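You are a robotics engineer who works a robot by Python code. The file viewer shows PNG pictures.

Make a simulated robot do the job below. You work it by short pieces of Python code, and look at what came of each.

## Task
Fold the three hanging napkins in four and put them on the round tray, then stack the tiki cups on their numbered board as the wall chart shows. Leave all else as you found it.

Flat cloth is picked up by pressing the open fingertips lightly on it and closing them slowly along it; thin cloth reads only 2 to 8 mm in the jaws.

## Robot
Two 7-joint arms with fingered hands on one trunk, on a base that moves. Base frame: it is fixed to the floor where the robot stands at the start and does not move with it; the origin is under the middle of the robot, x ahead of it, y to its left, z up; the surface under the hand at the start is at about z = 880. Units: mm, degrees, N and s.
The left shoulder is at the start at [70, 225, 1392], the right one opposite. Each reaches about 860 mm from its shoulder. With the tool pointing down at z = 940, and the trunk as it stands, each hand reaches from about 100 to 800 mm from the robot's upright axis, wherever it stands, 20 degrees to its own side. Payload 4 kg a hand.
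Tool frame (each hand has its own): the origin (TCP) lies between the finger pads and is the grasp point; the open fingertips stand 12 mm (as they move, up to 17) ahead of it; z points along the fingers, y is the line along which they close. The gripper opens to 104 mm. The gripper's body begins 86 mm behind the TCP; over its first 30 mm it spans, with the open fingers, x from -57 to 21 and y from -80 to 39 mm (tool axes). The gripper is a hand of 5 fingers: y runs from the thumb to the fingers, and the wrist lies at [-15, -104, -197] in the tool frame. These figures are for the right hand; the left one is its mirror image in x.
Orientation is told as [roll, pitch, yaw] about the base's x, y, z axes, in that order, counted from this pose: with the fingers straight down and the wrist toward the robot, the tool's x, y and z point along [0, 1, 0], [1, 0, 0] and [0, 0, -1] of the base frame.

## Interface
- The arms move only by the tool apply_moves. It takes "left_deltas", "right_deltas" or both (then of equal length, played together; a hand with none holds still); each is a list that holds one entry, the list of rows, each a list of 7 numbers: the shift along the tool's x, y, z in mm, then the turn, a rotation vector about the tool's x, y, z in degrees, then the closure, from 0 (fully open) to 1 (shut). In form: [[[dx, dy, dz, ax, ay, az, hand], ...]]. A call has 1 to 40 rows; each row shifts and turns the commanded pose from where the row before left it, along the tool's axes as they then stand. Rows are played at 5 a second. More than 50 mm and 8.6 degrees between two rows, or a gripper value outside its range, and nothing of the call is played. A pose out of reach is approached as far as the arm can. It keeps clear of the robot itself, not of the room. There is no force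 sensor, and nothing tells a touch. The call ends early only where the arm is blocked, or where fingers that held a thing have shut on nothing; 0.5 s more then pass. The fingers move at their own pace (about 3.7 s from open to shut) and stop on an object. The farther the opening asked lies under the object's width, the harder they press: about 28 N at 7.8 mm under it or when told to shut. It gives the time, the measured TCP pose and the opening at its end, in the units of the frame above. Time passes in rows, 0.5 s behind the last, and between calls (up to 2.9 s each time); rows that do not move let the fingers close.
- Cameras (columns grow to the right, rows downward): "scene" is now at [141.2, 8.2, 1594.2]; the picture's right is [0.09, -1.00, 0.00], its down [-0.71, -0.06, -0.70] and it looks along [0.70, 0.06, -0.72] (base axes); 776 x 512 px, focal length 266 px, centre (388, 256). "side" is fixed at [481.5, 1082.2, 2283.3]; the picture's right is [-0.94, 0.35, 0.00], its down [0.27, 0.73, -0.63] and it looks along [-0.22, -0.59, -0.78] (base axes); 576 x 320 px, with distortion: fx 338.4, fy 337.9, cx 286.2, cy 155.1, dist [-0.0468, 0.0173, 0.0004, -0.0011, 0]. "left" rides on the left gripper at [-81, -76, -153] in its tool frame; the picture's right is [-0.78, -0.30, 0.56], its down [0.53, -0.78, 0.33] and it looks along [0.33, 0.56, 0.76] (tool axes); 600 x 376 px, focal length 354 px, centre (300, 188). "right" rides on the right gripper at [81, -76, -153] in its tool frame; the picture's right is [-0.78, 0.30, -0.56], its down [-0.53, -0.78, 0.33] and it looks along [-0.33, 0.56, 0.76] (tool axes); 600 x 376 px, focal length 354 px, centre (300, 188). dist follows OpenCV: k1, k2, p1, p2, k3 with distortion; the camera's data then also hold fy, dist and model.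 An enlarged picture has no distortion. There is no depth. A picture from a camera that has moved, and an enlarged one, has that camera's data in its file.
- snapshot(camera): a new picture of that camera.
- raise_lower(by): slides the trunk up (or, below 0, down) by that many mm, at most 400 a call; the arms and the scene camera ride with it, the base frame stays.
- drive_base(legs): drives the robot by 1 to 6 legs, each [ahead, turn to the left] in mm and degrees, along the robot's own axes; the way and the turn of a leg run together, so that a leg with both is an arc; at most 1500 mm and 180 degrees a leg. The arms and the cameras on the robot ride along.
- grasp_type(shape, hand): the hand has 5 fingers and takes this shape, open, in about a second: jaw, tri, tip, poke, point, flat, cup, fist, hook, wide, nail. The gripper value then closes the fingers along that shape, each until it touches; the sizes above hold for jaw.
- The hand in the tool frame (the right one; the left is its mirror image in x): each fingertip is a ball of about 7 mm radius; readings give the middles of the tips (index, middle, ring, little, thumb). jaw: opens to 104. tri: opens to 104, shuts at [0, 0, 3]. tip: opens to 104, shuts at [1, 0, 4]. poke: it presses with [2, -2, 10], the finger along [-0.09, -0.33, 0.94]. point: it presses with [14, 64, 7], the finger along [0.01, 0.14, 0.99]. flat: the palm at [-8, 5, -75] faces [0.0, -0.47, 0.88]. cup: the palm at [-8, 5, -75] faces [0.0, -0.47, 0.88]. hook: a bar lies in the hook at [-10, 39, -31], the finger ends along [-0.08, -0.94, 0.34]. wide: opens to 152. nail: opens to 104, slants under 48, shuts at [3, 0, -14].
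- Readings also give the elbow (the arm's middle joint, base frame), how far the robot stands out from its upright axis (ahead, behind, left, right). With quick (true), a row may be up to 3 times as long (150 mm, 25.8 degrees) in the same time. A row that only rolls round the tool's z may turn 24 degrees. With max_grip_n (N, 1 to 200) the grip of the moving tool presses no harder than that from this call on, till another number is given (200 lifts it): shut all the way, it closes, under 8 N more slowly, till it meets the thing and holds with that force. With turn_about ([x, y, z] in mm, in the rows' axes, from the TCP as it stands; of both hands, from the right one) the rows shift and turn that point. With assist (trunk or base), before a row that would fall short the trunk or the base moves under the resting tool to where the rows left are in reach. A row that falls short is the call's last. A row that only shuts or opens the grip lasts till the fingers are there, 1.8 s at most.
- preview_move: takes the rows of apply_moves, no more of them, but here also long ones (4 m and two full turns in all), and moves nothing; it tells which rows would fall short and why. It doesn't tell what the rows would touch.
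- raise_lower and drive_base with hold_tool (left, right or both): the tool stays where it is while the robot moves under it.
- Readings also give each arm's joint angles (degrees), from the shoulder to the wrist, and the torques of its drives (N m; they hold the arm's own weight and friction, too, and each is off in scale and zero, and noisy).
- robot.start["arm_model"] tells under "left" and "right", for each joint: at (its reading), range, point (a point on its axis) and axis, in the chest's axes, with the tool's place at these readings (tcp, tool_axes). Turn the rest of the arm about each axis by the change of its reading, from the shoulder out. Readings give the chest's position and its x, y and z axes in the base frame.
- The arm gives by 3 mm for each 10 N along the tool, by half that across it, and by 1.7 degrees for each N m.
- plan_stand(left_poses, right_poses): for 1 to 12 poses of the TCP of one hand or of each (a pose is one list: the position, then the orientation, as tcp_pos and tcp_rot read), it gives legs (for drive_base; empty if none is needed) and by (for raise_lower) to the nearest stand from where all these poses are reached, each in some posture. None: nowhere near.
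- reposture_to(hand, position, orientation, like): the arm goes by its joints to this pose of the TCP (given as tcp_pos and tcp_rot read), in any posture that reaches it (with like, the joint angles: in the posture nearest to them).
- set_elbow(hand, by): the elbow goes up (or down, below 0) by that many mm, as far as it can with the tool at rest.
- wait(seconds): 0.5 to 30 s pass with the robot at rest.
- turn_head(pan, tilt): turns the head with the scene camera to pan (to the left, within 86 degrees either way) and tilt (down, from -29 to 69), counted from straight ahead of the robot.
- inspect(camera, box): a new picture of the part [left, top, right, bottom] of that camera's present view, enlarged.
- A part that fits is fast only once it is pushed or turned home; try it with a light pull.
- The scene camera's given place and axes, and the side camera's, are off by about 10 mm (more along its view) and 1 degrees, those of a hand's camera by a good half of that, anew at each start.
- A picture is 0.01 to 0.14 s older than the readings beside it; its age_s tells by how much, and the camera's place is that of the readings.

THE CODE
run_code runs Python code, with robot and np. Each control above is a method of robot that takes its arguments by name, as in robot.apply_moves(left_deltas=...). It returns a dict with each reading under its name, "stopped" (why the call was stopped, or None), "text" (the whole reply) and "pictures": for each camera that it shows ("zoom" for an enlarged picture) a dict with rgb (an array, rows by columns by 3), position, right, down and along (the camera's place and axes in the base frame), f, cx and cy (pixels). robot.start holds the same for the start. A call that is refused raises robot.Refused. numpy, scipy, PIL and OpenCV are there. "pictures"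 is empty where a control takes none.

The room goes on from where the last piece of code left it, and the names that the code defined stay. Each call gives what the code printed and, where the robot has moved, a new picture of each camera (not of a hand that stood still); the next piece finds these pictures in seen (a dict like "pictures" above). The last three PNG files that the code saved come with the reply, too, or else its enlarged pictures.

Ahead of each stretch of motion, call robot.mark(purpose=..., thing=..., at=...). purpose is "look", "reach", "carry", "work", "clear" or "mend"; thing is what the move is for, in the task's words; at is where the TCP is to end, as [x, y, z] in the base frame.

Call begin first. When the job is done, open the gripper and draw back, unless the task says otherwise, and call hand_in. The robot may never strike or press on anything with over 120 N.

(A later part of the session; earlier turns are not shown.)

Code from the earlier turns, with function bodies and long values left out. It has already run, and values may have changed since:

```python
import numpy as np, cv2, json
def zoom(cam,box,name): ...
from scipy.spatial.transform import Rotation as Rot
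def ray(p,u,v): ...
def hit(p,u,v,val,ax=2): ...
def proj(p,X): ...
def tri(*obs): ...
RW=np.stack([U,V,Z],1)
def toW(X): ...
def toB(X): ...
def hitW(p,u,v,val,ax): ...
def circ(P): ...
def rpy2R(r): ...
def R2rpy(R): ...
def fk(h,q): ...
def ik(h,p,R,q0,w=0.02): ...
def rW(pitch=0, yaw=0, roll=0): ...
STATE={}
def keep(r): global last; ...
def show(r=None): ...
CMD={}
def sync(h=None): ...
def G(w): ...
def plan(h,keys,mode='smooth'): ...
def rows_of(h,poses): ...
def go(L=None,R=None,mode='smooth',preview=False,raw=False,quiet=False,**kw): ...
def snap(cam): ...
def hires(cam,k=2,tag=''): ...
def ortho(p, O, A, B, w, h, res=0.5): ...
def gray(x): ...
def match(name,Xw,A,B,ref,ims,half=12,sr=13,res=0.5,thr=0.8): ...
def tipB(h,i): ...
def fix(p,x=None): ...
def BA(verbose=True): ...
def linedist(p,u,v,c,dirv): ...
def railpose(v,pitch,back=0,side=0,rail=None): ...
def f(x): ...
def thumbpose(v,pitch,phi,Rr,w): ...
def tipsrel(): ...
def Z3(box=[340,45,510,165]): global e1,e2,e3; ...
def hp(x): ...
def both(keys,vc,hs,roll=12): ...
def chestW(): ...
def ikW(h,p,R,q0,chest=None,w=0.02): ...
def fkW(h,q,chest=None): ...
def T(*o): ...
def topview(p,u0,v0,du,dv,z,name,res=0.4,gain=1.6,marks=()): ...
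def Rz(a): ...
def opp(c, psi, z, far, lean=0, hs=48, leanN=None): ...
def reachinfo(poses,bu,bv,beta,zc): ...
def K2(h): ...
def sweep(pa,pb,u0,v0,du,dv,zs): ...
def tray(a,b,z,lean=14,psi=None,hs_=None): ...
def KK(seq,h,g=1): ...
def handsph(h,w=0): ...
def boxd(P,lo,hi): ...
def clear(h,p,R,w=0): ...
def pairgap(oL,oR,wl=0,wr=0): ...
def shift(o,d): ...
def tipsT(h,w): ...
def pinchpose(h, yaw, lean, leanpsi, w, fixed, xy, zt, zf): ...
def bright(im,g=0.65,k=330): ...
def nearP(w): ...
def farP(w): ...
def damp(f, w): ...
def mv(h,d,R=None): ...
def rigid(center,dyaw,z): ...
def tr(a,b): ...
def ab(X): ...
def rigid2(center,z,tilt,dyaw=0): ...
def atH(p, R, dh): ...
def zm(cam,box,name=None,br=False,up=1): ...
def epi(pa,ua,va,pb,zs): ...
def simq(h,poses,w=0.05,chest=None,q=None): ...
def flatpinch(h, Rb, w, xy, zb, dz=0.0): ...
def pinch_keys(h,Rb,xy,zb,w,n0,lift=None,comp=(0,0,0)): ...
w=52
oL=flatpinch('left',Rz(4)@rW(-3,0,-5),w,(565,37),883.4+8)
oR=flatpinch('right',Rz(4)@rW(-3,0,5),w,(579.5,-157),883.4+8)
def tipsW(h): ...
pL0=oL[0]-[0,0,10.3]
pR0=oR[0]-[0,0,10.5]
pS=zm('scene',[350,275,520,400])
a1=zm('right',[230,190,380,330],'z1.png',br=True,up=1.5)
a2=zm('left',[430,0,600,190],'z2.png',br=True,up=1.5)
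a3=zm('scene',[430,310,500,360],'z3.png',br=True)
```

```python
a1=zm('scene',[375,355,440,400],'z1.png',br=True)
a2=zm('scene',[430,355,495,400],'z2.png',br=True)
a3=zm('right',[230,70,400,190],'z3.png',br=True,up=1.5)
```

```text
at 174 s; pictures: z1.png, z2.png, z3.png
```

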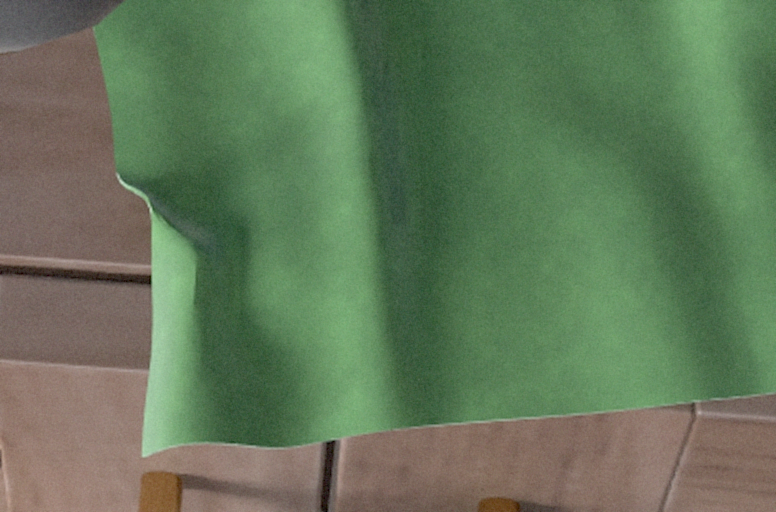

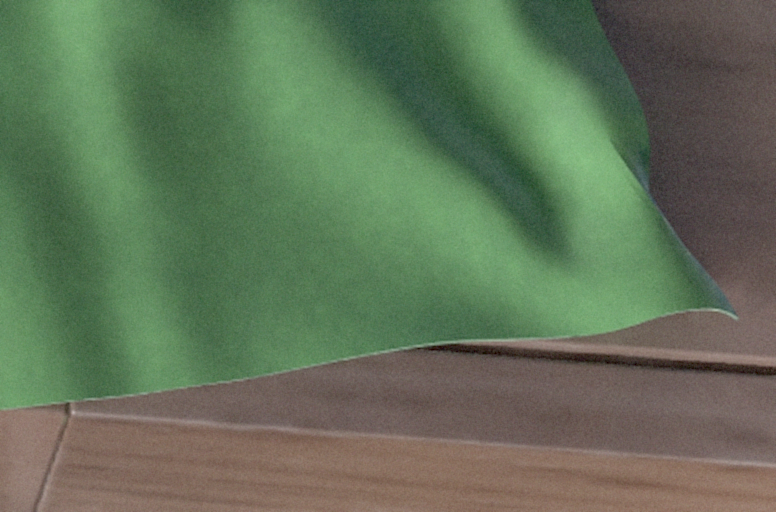

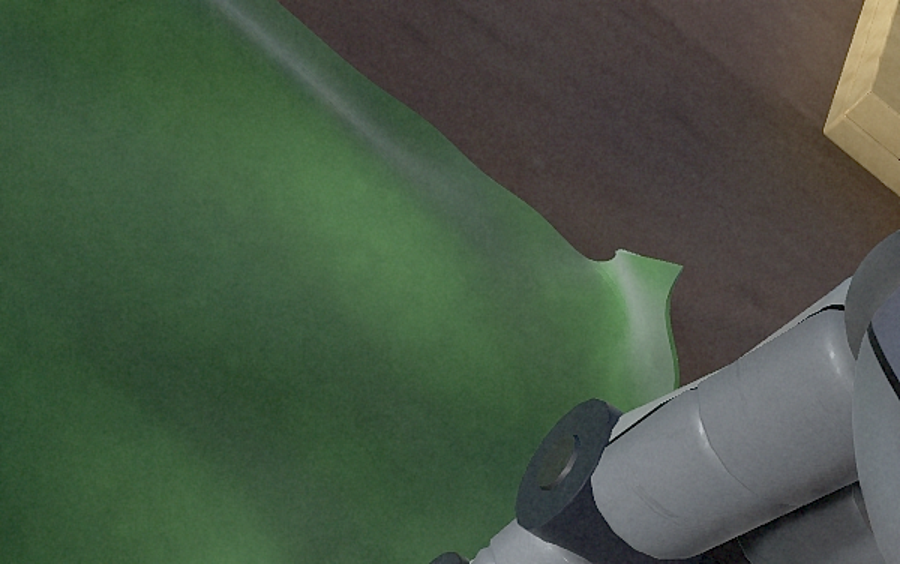

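```python
w=58
oL=flatpinch('left',Rz(4)@rW(-3,0,-4),w,(563,36),880.8,dz=1.0)
oR=flatpinch('right',Rz(6)@rW(-3,0,4),w,(579.5,-157),880.8,dz=1.0)
print(oL[0],R2rpy(oL[1]),oR[0],R2rpy(oR[1]),pairgap(oL,oR,w,w)+50,clear('left',oL[0],oL[1],w))
robot.mark(purpose='mend',thing='green napkin',at=toB(oL[0]).tolist())
r=go(L=[(8,oL[0],oL[1],G(w))],R=[(8,oR[0],oR[1],G(w))],mode='lin',max_grip_n=6)
for h in ('left','right'): print(h,STATE[h]['tips'].tolist(),tipsW(h).tolist())
pS=zm('scene',[350,275,520,400])
topview(pS,740,110,330,330,883,'t1.png',res=0.4,gain=2.0,marks=[CMD['left']['p'],CMD['right']['p']])
zm('left',[160,140,430,350],'z2.png',br=True);zm('right',[170,140,440,350],'z3.png',br=True);
```

```text
[563.2  36.3 892.3] [-4.  -2.3  3.9] [ 579.8 -157.2  892.3] [ 4.  -2.3  6.1] 23 (206, 240, 4)
left err [-0.6 -0.   0.8] [-0.1  0.2  0.1]
right err [-0.7 -0.2  1. ] [-0.   0.4  0.1]
t 175.9 stopped None
left W [562.6  36.2 893.1] rpyW [-4.1 -2.   4.1] w 61.4 q [  65.   24. -108.  107.   18.  -76.  109.] tips [[-6.4, 35.8, 4.1], [11.5, 36.5, 3.4], [-0.2, -42.2, 3.7]]
right W [ 579.1 -157.4  893.3] rpyW [ 4.  -1.9  6.2] w 57.2 q [ 17.  38. -44. 111.  16. -63.  46.] tips [[6.1, 32.3, 4.1], [-10.8, 33.0, 3.8], [0.3, -38.3, 3.3]]
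chest W [  89.6    8.  1326.7] hdg -0.5500000000000007
left [[-6.4, 35.8, 4.1], [11.5, 36.5, 3.4], [27.7, 35.9, 0.5], [41.8, 38.3, -12.4], [-0.2, -42.2, 3.7]] [[598.9, 32.1, 890.7], [598.4, 50.1, 890.2], [596.5, 66.3, 891.9], [597.4, 81.4, 903.8], [520.7, 32.8, 888.0]]
right [[6.1, 32.3, 4.1], [-10.8, 33.0, 3.8], [-27.8, 31.3, 0.8], [-43.6, 32.1, -12.0], [0.3, -38.3, 3.3]] [[610.6, -147.6, 890.7], [613.1, -164.3, 889.9], [613.2, -181.6, 891.6], [615.5, -198.1, 903.3], [541.1, -161.0, 888.8]]
at 177 s; pictures: scene, right, left, side, t1.png, z2.png, z3.png
```

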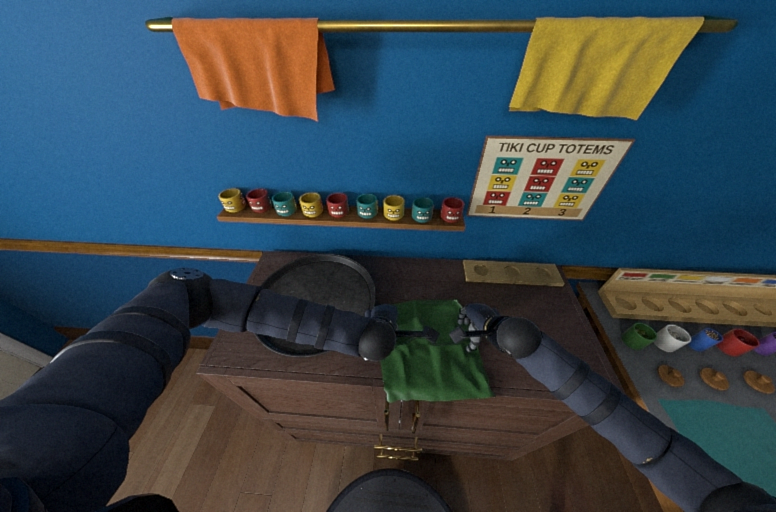

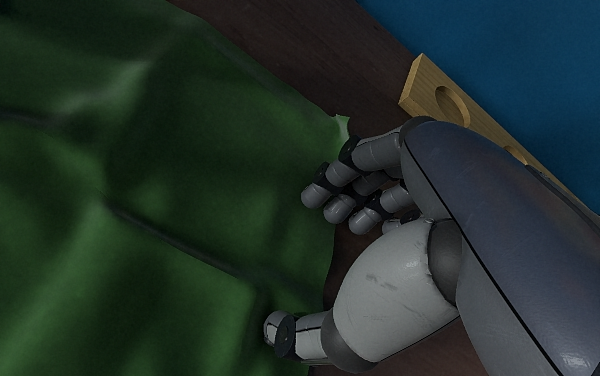

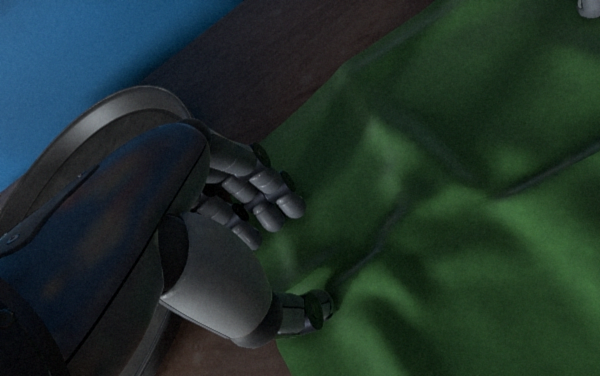

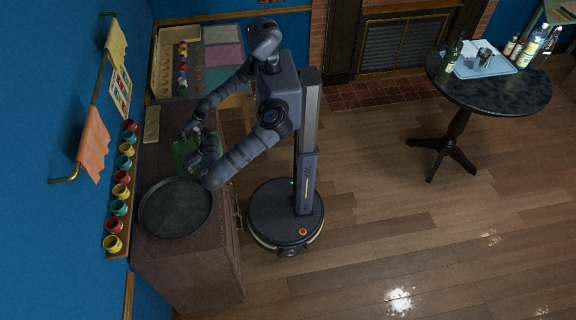

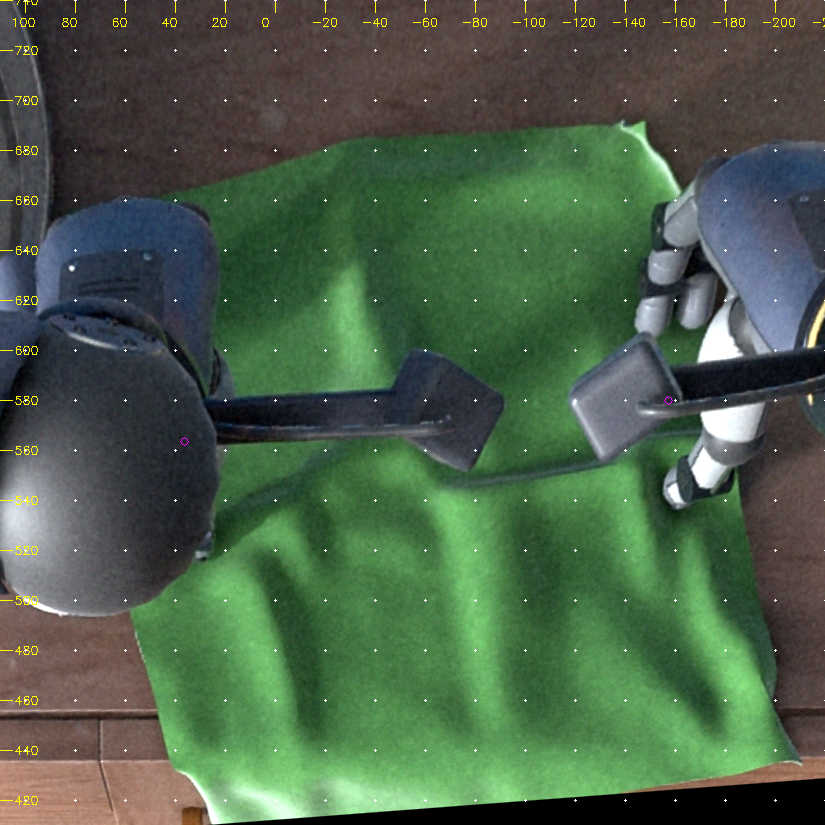

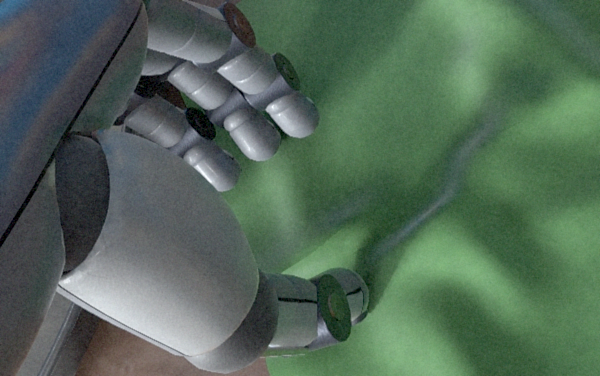

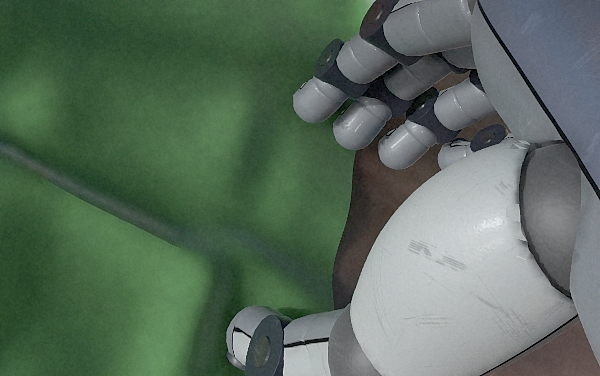

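```python
r=keep(robot.wait(seconds=0.5))
for h in ('left','right'): print(h,STATE[h]['w'],toW(STATE[h]['p'])-CMD[h]['p'],STATE[h]['tips'].tolist(),tipsW(h).tolist())
pS=zm('scene',[350,285,530,415],'z1.png',br=True)
pL=hires('left',2)
topview(pL,720,120,300,260,882,'t1.png',res=0.4,gain=1.7)
pD=zm('side',[150,110,250,190],'z3.png',br=True,up=1.5)
```

```text
left 38.2 [-1.2 -0.4  1.1] [[-5.7, 24.9, 3.9], [10.9, 25.3, 4.1], [27.1, 19.8, 0.2], [42.7, 21.8, -12.5], [-0.4, -30.6, 3.1]] [[587.4, 31.6, 890.7], [586.6, 48.2, 889.4], [579.9, 64.2, 891.9], [580.4, 80.7, 903.5], [531.6, 33.1, 889.3]]
right 59.3 [-0.7 -0.2  1.2] [[6.2, 36.0, 4.0], [-10.5, 36.5, 3.9], [-28.2, 37.4, 0.4], [-43.5, 38.8, -12.0], [0.5, -38.2, 3.1]] [[614.3, -147.1, 891.2], [616.6, -163.6, 890.2], [619.3, -181.3, 892.4], [622.1, -197.3, 903.8], [541.1, -160.8, 889.1]]
at 178 s; pictures: scene, left, side, z1.png, t1.png, z3.png
```

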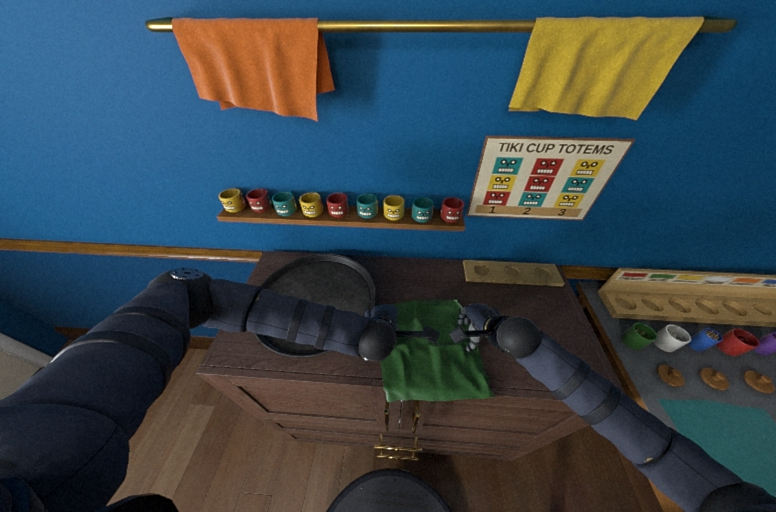

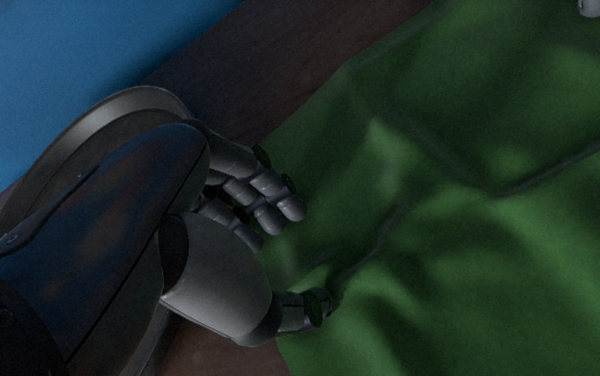

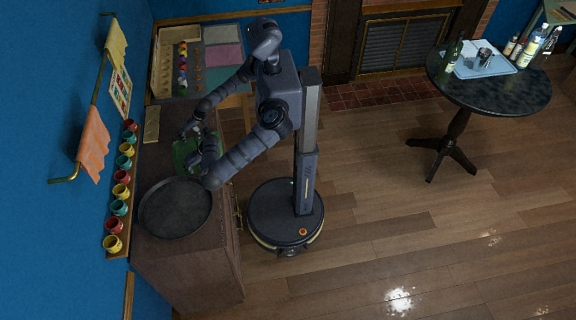

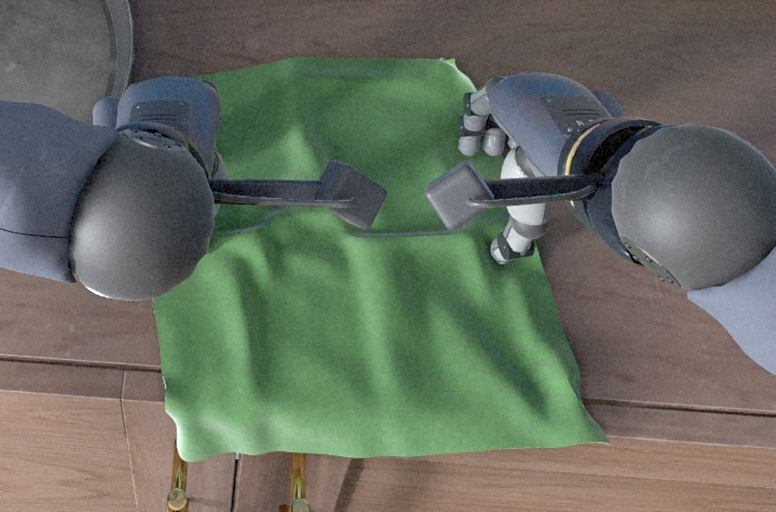

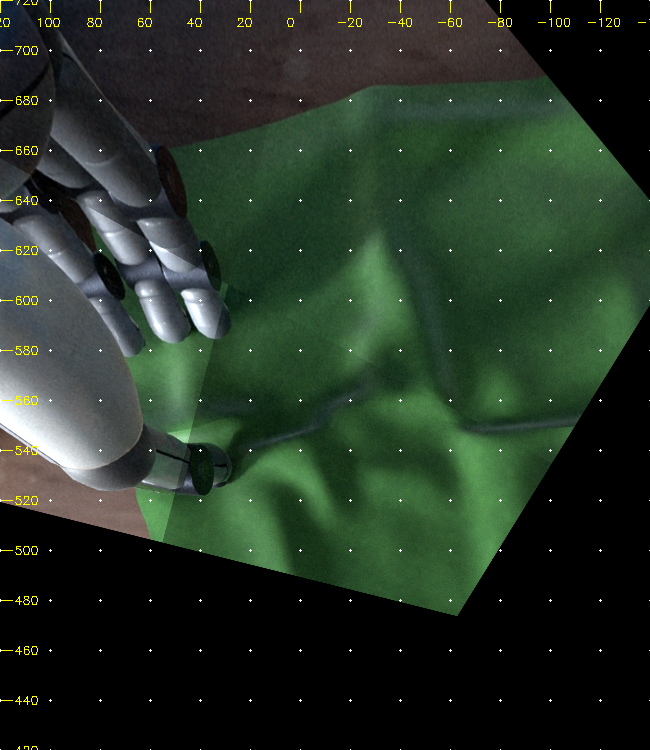

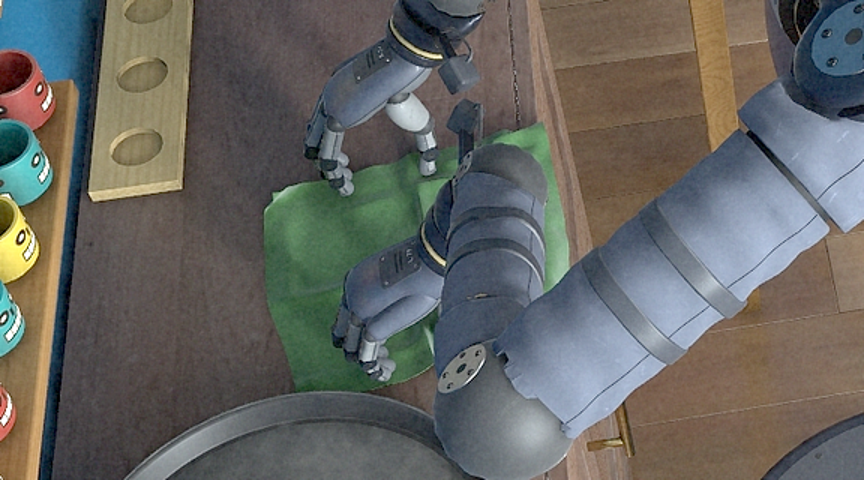

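```python
print(hitW(fix(pD),293/1.5,390/1.5,882,2),hitW(fix(pD),543/1.5,124/1.5,882,2))
w=56;ZC=881.5
oL=flatpinch('left',Rz(11.4)@rW(-3,0,-3),w,(523,32),ZC-4)
oR=flatpinch('right',Rz(11.4)@rW(-3,0,3),w,(561,-157),ZC-4)
print(oL[0],R2rpy(oL[1]),oR[0],R2rpy(oR[1]),pairgap(oL,oR,w,w)+50,clear('left',oL[0],oL[1],w))
up=np.array([0,0,1.])
KL=[(2,CMD['left']['p']+14*up,None,G(w)),(7,oL[0]+16*up,oL[1],G(w)),(10,oL[0]+4*up,oL[1],G(w)),(12,oL[0],oL[1],G(w))]
KR=[(2,CMD['right']['p']+14*up,None,G(w)),(7,oR[0]+16*up,oR[1],G(w)),(10,oR[0]+4*up,oR[1],G(w)),(12,oR[0],oR[1],G(w))]
PL,PR=plan('left',KL),plan('right',KR)
print([pairgap(a[:2],b[:2],w,w)+50 for a,b in zip(PL,PR)])
go(L=KL,R=KR,preview=True);
```

```text
[654.5  63.1 882. ] [ 429.1 -214.2  882. ]
[523.3  32.2 888.3] [-3.  -1.3 11.3] [ 561.4 -157.1  888.3] [ 3.  -1.3 11.5] 13 (243, 280, 15)
[23, 23, 22, 19, 16, 14, 13, 13, 13, 13, 13, 13]
rows 12 {'left': (np.float64(11.9), np.float64(2.2)), 'right': (np.float64(7.9), np.float64(1.7))}
every row is in reach
left fingertips at the last pose, as now bent (base frame): [[546.0, -61.0, 885.0], [546.0, -44.0, 884.0], [539.0, -28.0, 887.0], [542.0, -11.0, 898.0], [491.0, -56.0, 884.0]]
right fingertips at the last pose, as now bent (base frame): [[563.0, -241.0, 885.0], [564.0, -258.0, 884.0], [565.0, -276.0, 887.0], [566.0, -291.0, 898.0], [489.0, -250.0, 884.0]]
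at 178 s; pictures: scene, side
```

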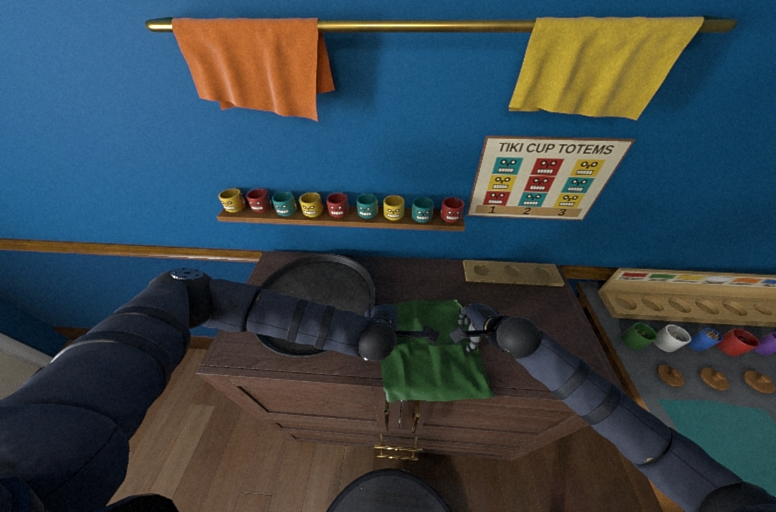

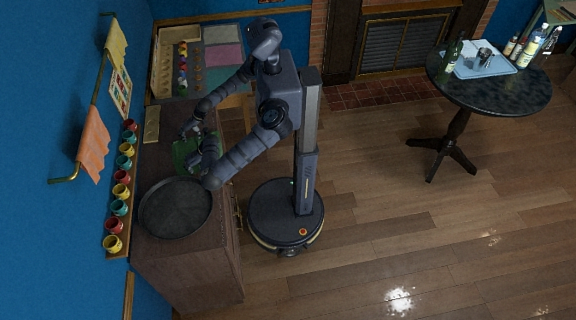

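```python
robot.mark(purpose='mend',thing='green napkin',at=toB(oL[0]).tolist())
r=go(L=KL,R=KR,max_grip_n=25)
for h in ('left','right'): print(h,STATE[h]['w'],STATE[h]['tips'].tolist(),tipsW(h).tolist())
pS=zm('scene',[350,285,530,415])
topview(pS,740,110,350,340,883,'t1.png',res=0.4,gain=2.0,marks=[CMD['left']['p'],CMD['right']['p']]);
```

```text
left err [-0.4 -0.3  4.3] [-0.4  0.2  0.1]
right err [-0.   0.2  4.3] [ 0.  -0.  -0.3]
t 181.0 stopped None
left W [522.9  31.9 892.6] rpyW [-3.4 -1.  11.4] w 55.1 q [  62.   22. -107.  110.   18.  -88.  116.] tips [[-6.2, 35.5, 3.9], [10.5, 35.4, 3.3], [1.6, -34.6, 2.9]]
right W [ 561.3 -156.9  892.6] rpyW [ 3.  -1.3 11.2] w 55.9 q [ 16.  41. -45. 113.  18. -62.  42.] tips [[5.7, 35.4, 3.9], [-11.0, 34.9, 4.0], [-1.0, -36.1, 2.7]]
chest W [  88.8    8.  1326.7] hdg -0.5500000000000007
left 55.1 [[-6.2, 35.5, 3.9], [10.5, 35.4, 3.3], [27.2, 36.3, 1.8], [43.4, 38.3, -13.4], [1.6, -34.6, 2.9]] [[559.0, 32.7, 889.7], [555.6, 49.0, 889.3], [553.2, 65.6, 889.8], [551.5, 82.7, 904.1], [488.8, 26.5, 889.0]]
right 55.9 [[5.7, 35.4, 3.9], [-11.0, 34.9, 4.0], [-28.2, 35.7, 0.1], [-42.7, 36.9, -12.2], [-1.0, -36.1, 2.7]] [[595.0, -144.2, 889.8], [597.7, -160.7, 888.8], [601.8, -177.6, 891.8], [605.7, -192.2, 903.4], [526.1, -164.7, 889.0]]
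at 181 s; pictures: scene, right, left, side, t1.png
```

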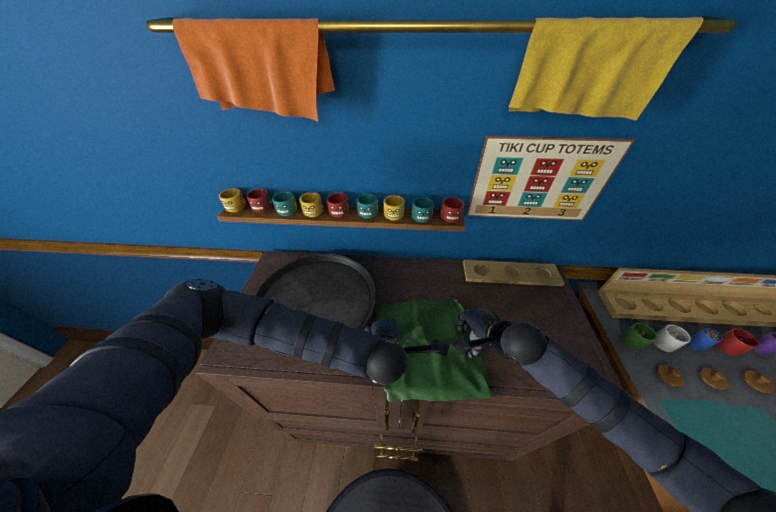

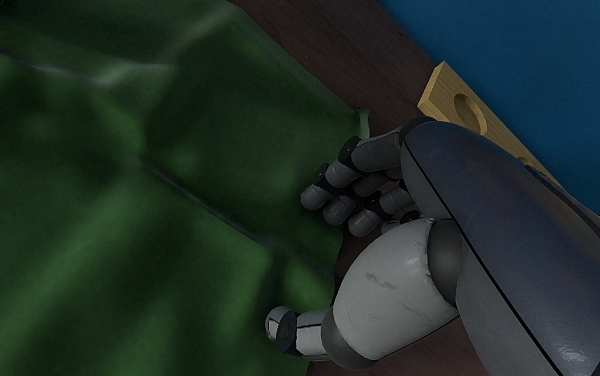

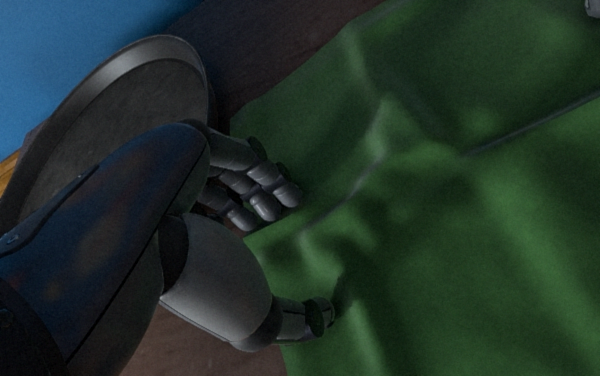

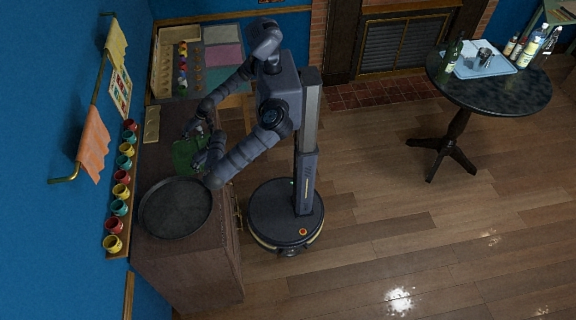

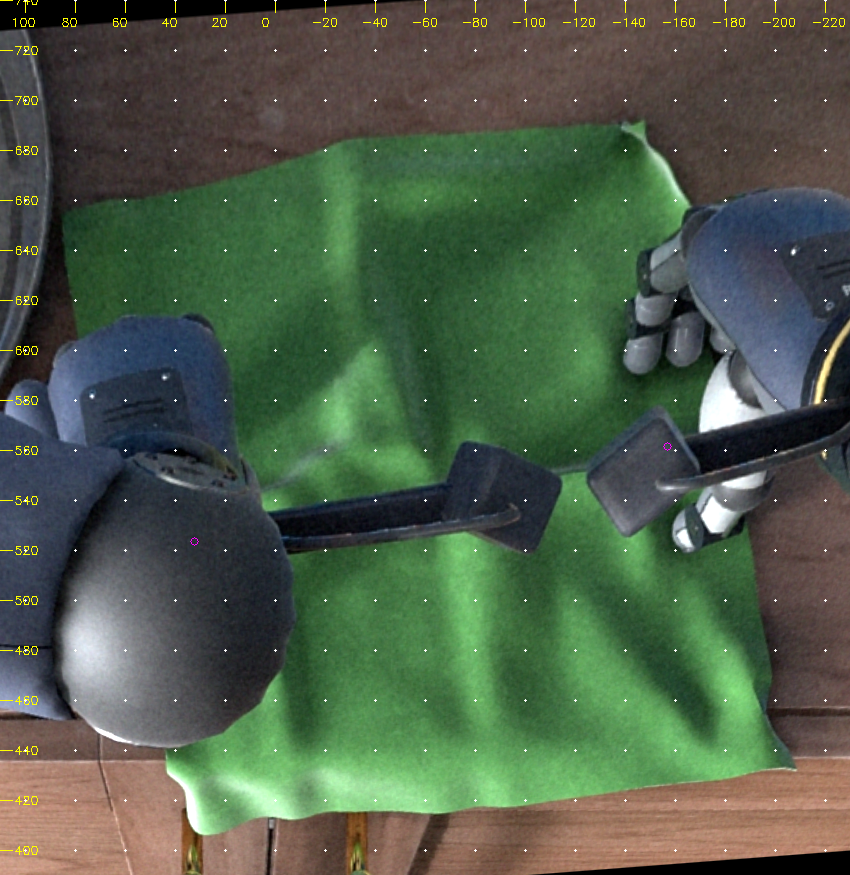

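```python
robot.mark(purpose='mend',thing='green napkin',at=toB(oL[0]+3*up).tolist())
KL=[(10,oL[0]+0.8*up,None,G(14)),(13,oL[0]+2.5*up,None,1),(16,oL[0]+3*up,None,1)]
KR=[(10,oR[0]+0.8*up,None,G(14)),(13,oR[0]+2.5*up,None,1),(16,oR[0]+3*up,None,1)]
r=go(L=KL,R=KR,mode='lin')
for h in ('left','right'): print(h,STATE[h]['w'],STATE[h]['tips'].tolist(),tipsW(h).tolist())
pS=zm('scene',[350,285,530,415])
topview(pS,740,110,350,340,883,'t1.png',res=0.4,gain=2.0,marks=[CMD['left']['p'],CMD['right']['p']])
zm('left',[160,140,430,350],'z2.png',br=True);zm('right',[170,140,440,350],'z3.png',br=True);
```

```text
left err [-1.   0.2  0.2] [-0.2 -0.1  0.1]
right err [-0.5 -0.5 -0.3] [ 0.  -0.1 -0.3]
t 187.4 stopped None
left W [522.3  32.5 891.5] rpyW [-3.2 -1.3 11.4] w 5.7 q [  61.   22. -107.  111.   17.  -88.  116.] tips [[-4.5, 11.2, 4.1], [11.1, 6.6, 2.8], [0.2, -0.2, -0.7]]
right W [ 560.8 -157.6  891. ] rpyW [ 3.  -1.4 11.2] w 4.2 q [ 16.  41. -45. 113.  18. -62.  43.] tips [[8.5, 6.9, 2.6], [-11.1, 7.1, 1.7], [-0.1, 6.7, -3.6]]
chest W [  90.6    7.7 1326.4] hdg -0.5500000000000007
left 5.7 [[-4.5, 11.2, 4.1], [11.1, 6.6, 2.8], [27.4, 5.2, 0.5], [43.4, 7.1, -11.4], [0.2, -0.2, -0.7]] [[534.3, 30.1, 887.9], [526.7, 44.5, 888.2], [522.0, 60.3, 889.6], [520.4, 76.9, 900.6], [522.0, 32.6, 892.2]]
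right 4.2 [[8.5, 6.9, 2.6], [-11.1, 7.1, 1.7], [-28.4, 5.3, 0.2], [-43.1, 6.6, -12.7], [-0.1, 6.7, -3.6]] [[566.0, -147.8, 889.0], [570.0, -167.0, 888.9], [571.6, -184.4, 889.4], [575.5, -199.2, 901.6], [567.4, -156.6, 894.8]]
at 187 s; pictures: scene, right, left, side, t1.png, z2.png, z3.png
```

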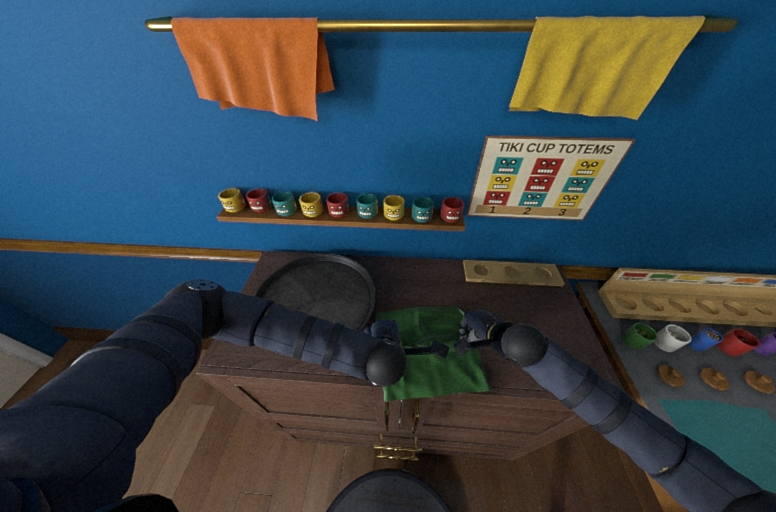

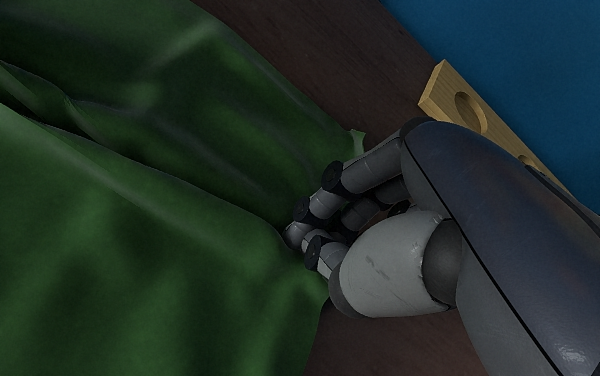

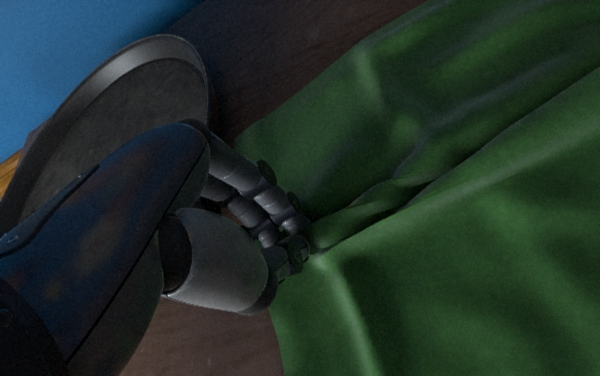

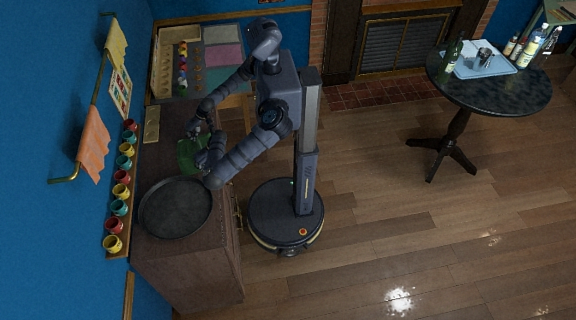

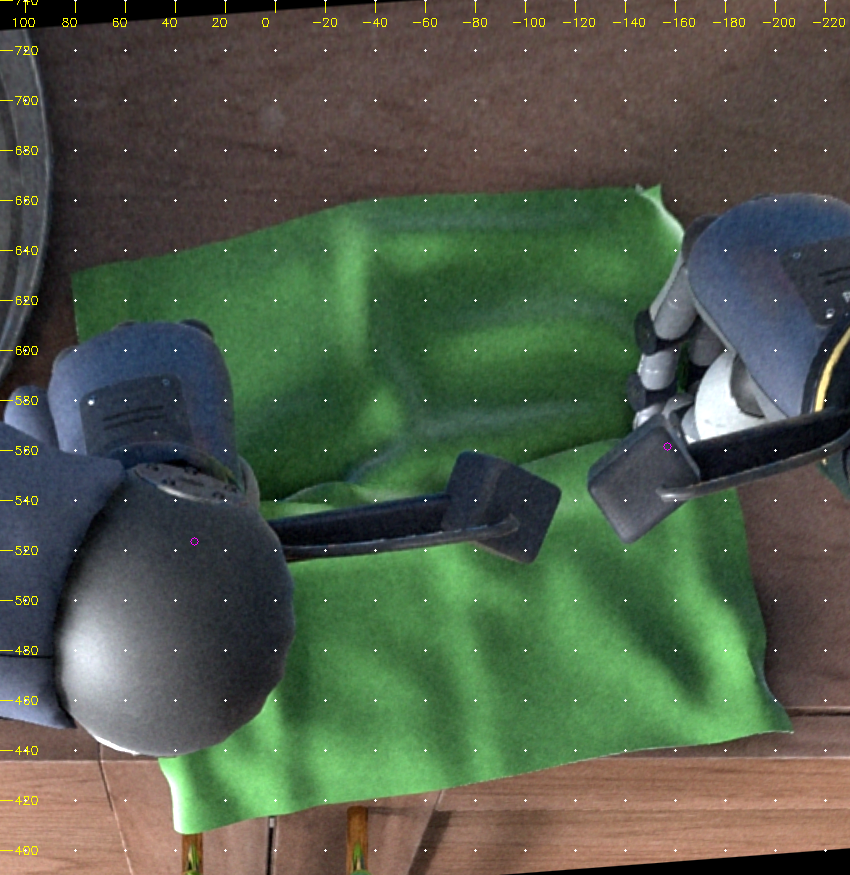

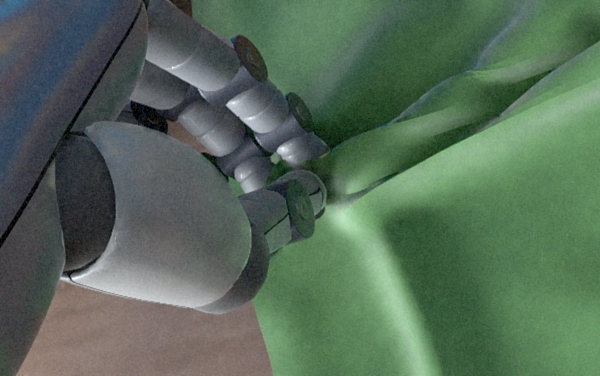

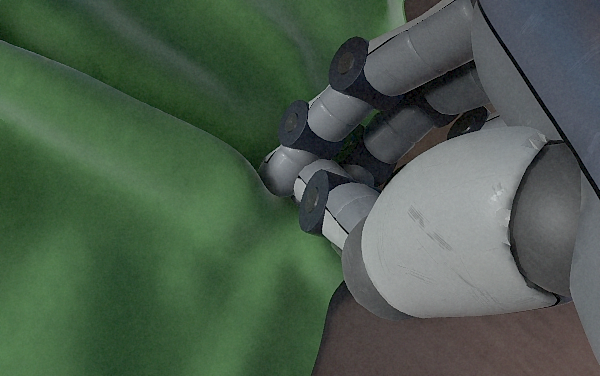

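```python
robot.mark(purpose='carry',thing='green napkin',at=toB(CMD['left']['p']+25*up).tolist())
r=go(L=[(3,CMD['left']['p']+5*up,None,1),(7,CMD['left']['p']+25*up,None,1)],R=[(3,CMD['right']['p']+5*up,None,1),(7,CMD['right']['p']+25*up,None,1)],mode='lin',max_grip_n=15)
for h in ('left','right'): print(h,STATE[h]['w'],STATE[h]['tips'].tolist(),tipsW(h).tolist())
pS=zm('scene',[350,285,530,415])
topview(pS,740,110,350,340,883,'t1.png',res=0.4,gain=2.0,marks=[CMD['left']['p'],CMD['right']['p']])
zm('left',[160,140,430,350],'z2.png',br=True);zm('right',[170,140,440,350],'z3.png',br=True);
```

```text
left err [-0.8 -0.2 -7.5] [-0.2 -0.1  0.1]
right err [ 0.2 -0.6 -8.4] [ 0.1 -0.1 -0.3]
STOPPED stopped in row 6 (right hand): the held thing left the tool; the commanded pose is now the measured one
t 188.8 stopped stopped in row 6 (right hand): the held thing left the tool; the commanded pose is now the measured one
left W [522.5  32.1 908.8] rpyW [-3.2 -1.3 11.4] w 3.1 q [  62.   22. -105.  113.   19.  -90.  115.] tips [[-6.9, 10.9, 4.0], [10.5, 6.9, 2.8], [-1.2, -0.7, -0.2]]
right W [ 561.6 -157.8  907.9] rpyW [ 3.1 -1.4 11.2] w 0.0 q [ 17.  42. -44. 116.  19. -64.  43.] tips [[6.8, 6.0, 4.6], [-11.9, 2.7, 6.0], [-1.2, 1.2, 3.0]]
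chest W [  90.7    7.7 1326.4] hdg -0.5500000000000007
left 3.1 [[-6.9, 10.9, 4.0], [10.5, 6.9, 2.8], [27.2, 3.9, -0.2], [43.5, 6.6, -12.0], [-1.2, -0.7, -0.2]] [[534.6, 27.3, 905.4], [527.3, 43.6, 905.6], [520.9, 59.5, 907.6], [520.0, 76.6, 918.5], [522.0, 30.8, 909.1]]
right 0.0 [[6.8, 6.0, 4.6], [-11.9, 2.7, 6.0], [-27.4, -0.2, -0.1], [-41.5, 2.6, -12.0], [-1.2, 1.2, 3.0]] [[566.2, -149.7, 903.8], [566.6, -168.5, 901.3], [566.7, -184.6, 906.5], [572.1, -198.6, 917.7], [563.0, -158.5, 904.9]]
at 190 s; pictures: scene, right, left, side, t1.png, z2.png, z3.png
```

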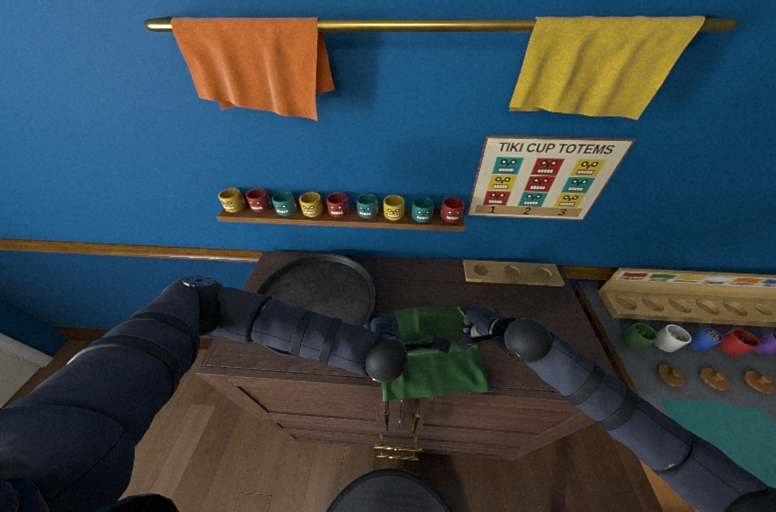

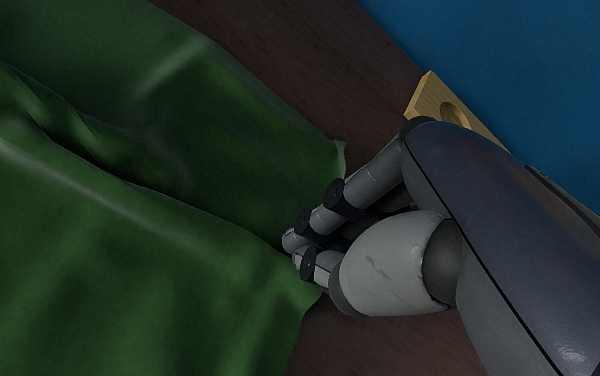

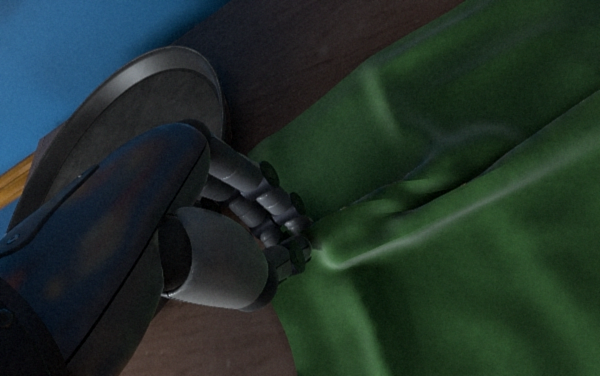

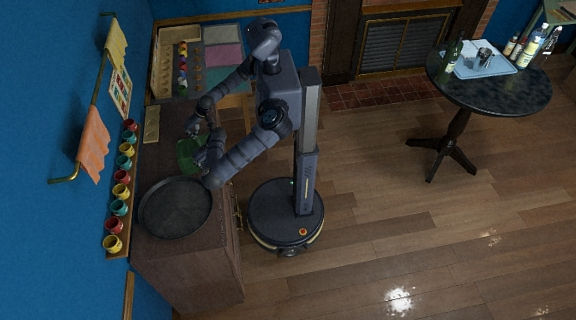

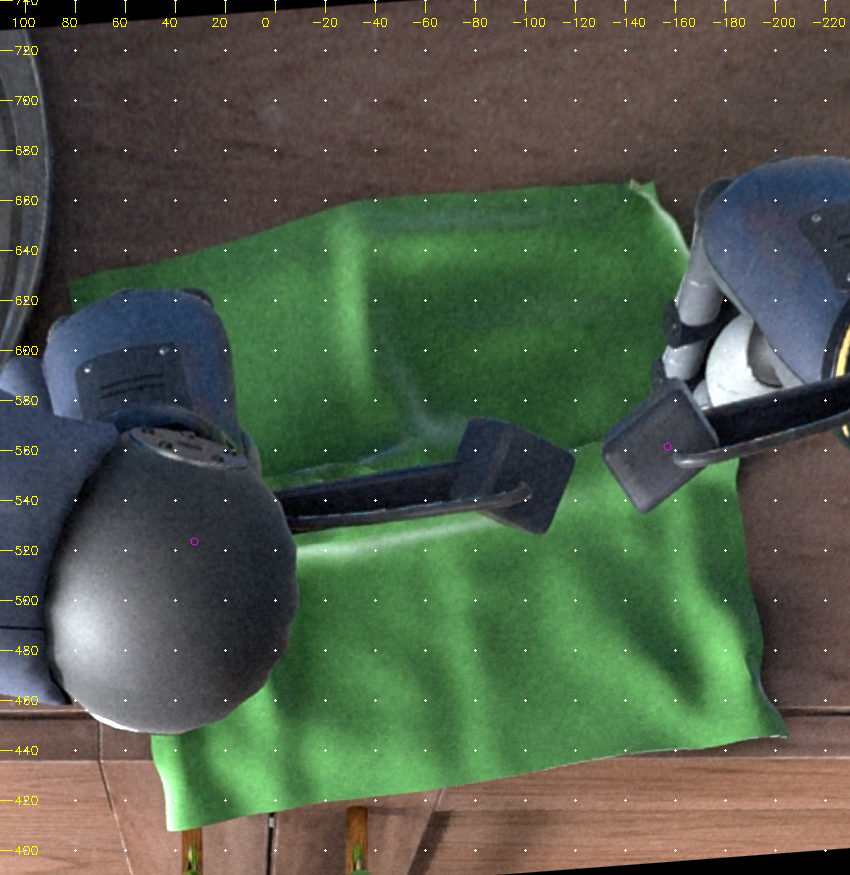

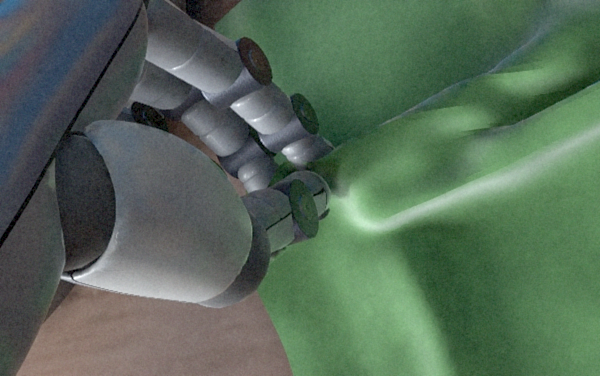

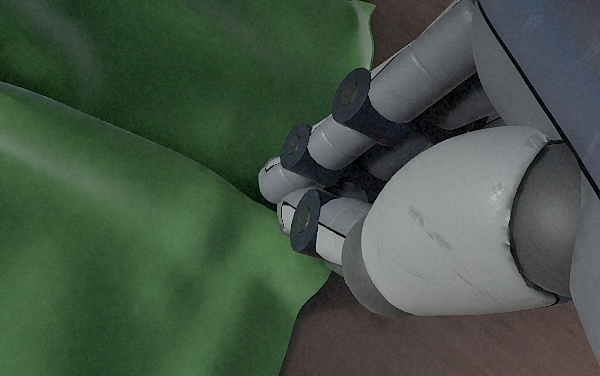

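```python
sync();CMD['left']['g']=1;CMD['right']['g']=1
def pp(h,Rb,xy,w,depth,dz,zc=882.0): 
    return flatpinch(h,Rb,w,xy,zc-depth-dz/2,dz=dz)
def rep(h): 
    s=STATE[h];e=toW(s['p'])-CMD[h]['p'];ea=Rot.from_matrix(CMD[h]['R'].T@RW.T@s['R']).as_rotvec(degrees=True)
    print(h,'w',s['w'],'ez %.1f'%e[2],'erot(tool)',ea.round(2),'tips',s['tips'][[0,1,2,4]].tolist(),'zW',tipsW(h)[[0,1,2,4],2]-7)
Rb=Rz(11.4)@rW(-3,0,3);c=(555,-155);w=40
o=pp('right',Rb,c,w,4,0.5);o2=pp('right',Rb,c,26,4,2.0)
print(R2rpy(o[1]),R2rpy(o2[1]),pairgap((CMD['left']['p'],CMD['left']['R']),o2,0,26)+50)
robot.mark(purpose='mend',thing='green napkin',at=toB(o[0]).tolist())
r=go(R=[(7,o[0]+22*up,o[1],G(w)),(10,o[0]+4*up,o[1],G(w)),(12,o[0],o[1],G(w)),(16,o2[0],o2[1],G(26))],mode='lin',max_grip_n=15,quiet=True)
rep('right')
zm('right',[170,140,440,350],'z3.png',br=True);
```

```text
[ 3.  -2.3 11.4] [ 3.  -5.  11.3] 22
right w 20.3 ez 1.1 erot(tool) [ 0.  -0.2 -0.2] tips [[5.8, 11.8, 1.9], [-11.1, 15.6, 1.9], [-28.1, 15.2, 0.1], [1.3, -5.8, 0.5]] zW [882.3 881.8 882.8 882. ]
at 194 s; pictures: scene, right, side, z3.png
```

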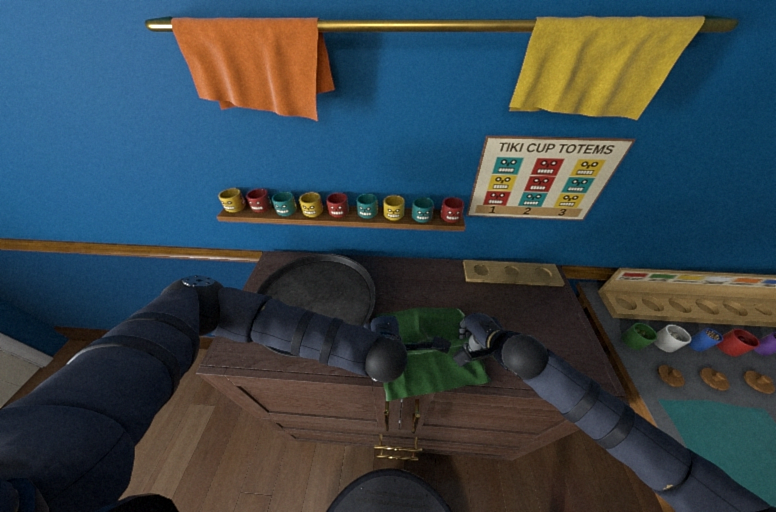

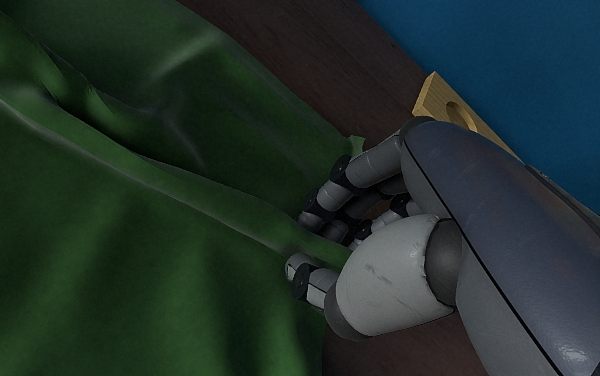

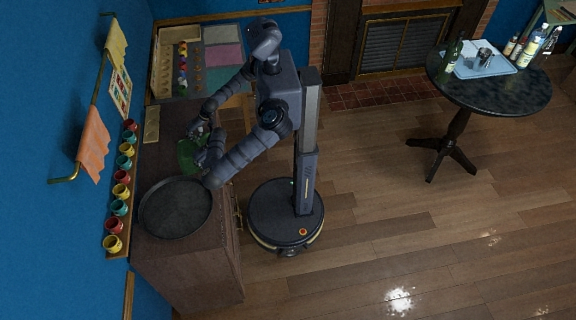

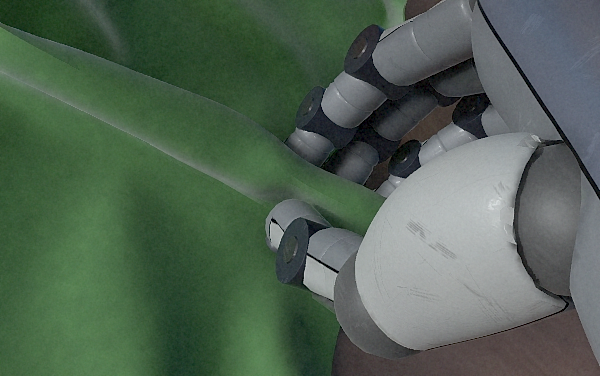

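```python
p=CMD['right']['p'];R3=Rz(11.4)@rW(-8,0,3)
robot.mark(purpose='carry',thing='green napkin',at=toB(p+45*up).tolist())
pl=CMD['left']['p']
r=go(R=[(4,p,R3,1),(7,p,R3,1),(10,p+7*up,R3,1),(16,p+45*up,Rz(11.4)@rW(-5,0,3),1)],L=[(10,pl,None,1),(16,pl+26*up,None,1)],mode='lin',quiet=True)
rep('right');rep('left')
pS=zm('scene',[350,285,530,415],'z1.png',br=True)
zm('left',[160,140,430,350],'z2.png',br=True);zm('right',[170,140,440,350],'z3.png',br=True);
```

```text
right w 7.3 ez 0.2 erot(tool) [-0.  -0.3  0. ] tips [[5.6, 10.4, 3.8], [-11.7, 8.6, 2.9], [-28.0, 6.4, 0.1], [0.7, -3.1, 0.2]] zW [924.4 924.3 926.1 926.6]
left w 3.1 ez 0.3 erot(tool) [-0.  0. -0.] tips [[-6.9, 10.9, 4.0], [10.5, 6.9, 2.8], [27.2, 3.9, -0.2], [-1.2, -0.7, -0.2]] zW [924.7 924.9 926.9 928.4]
at 197 s; pictures: scene, right, left, side, z1.png, z2.png, z3.png
```

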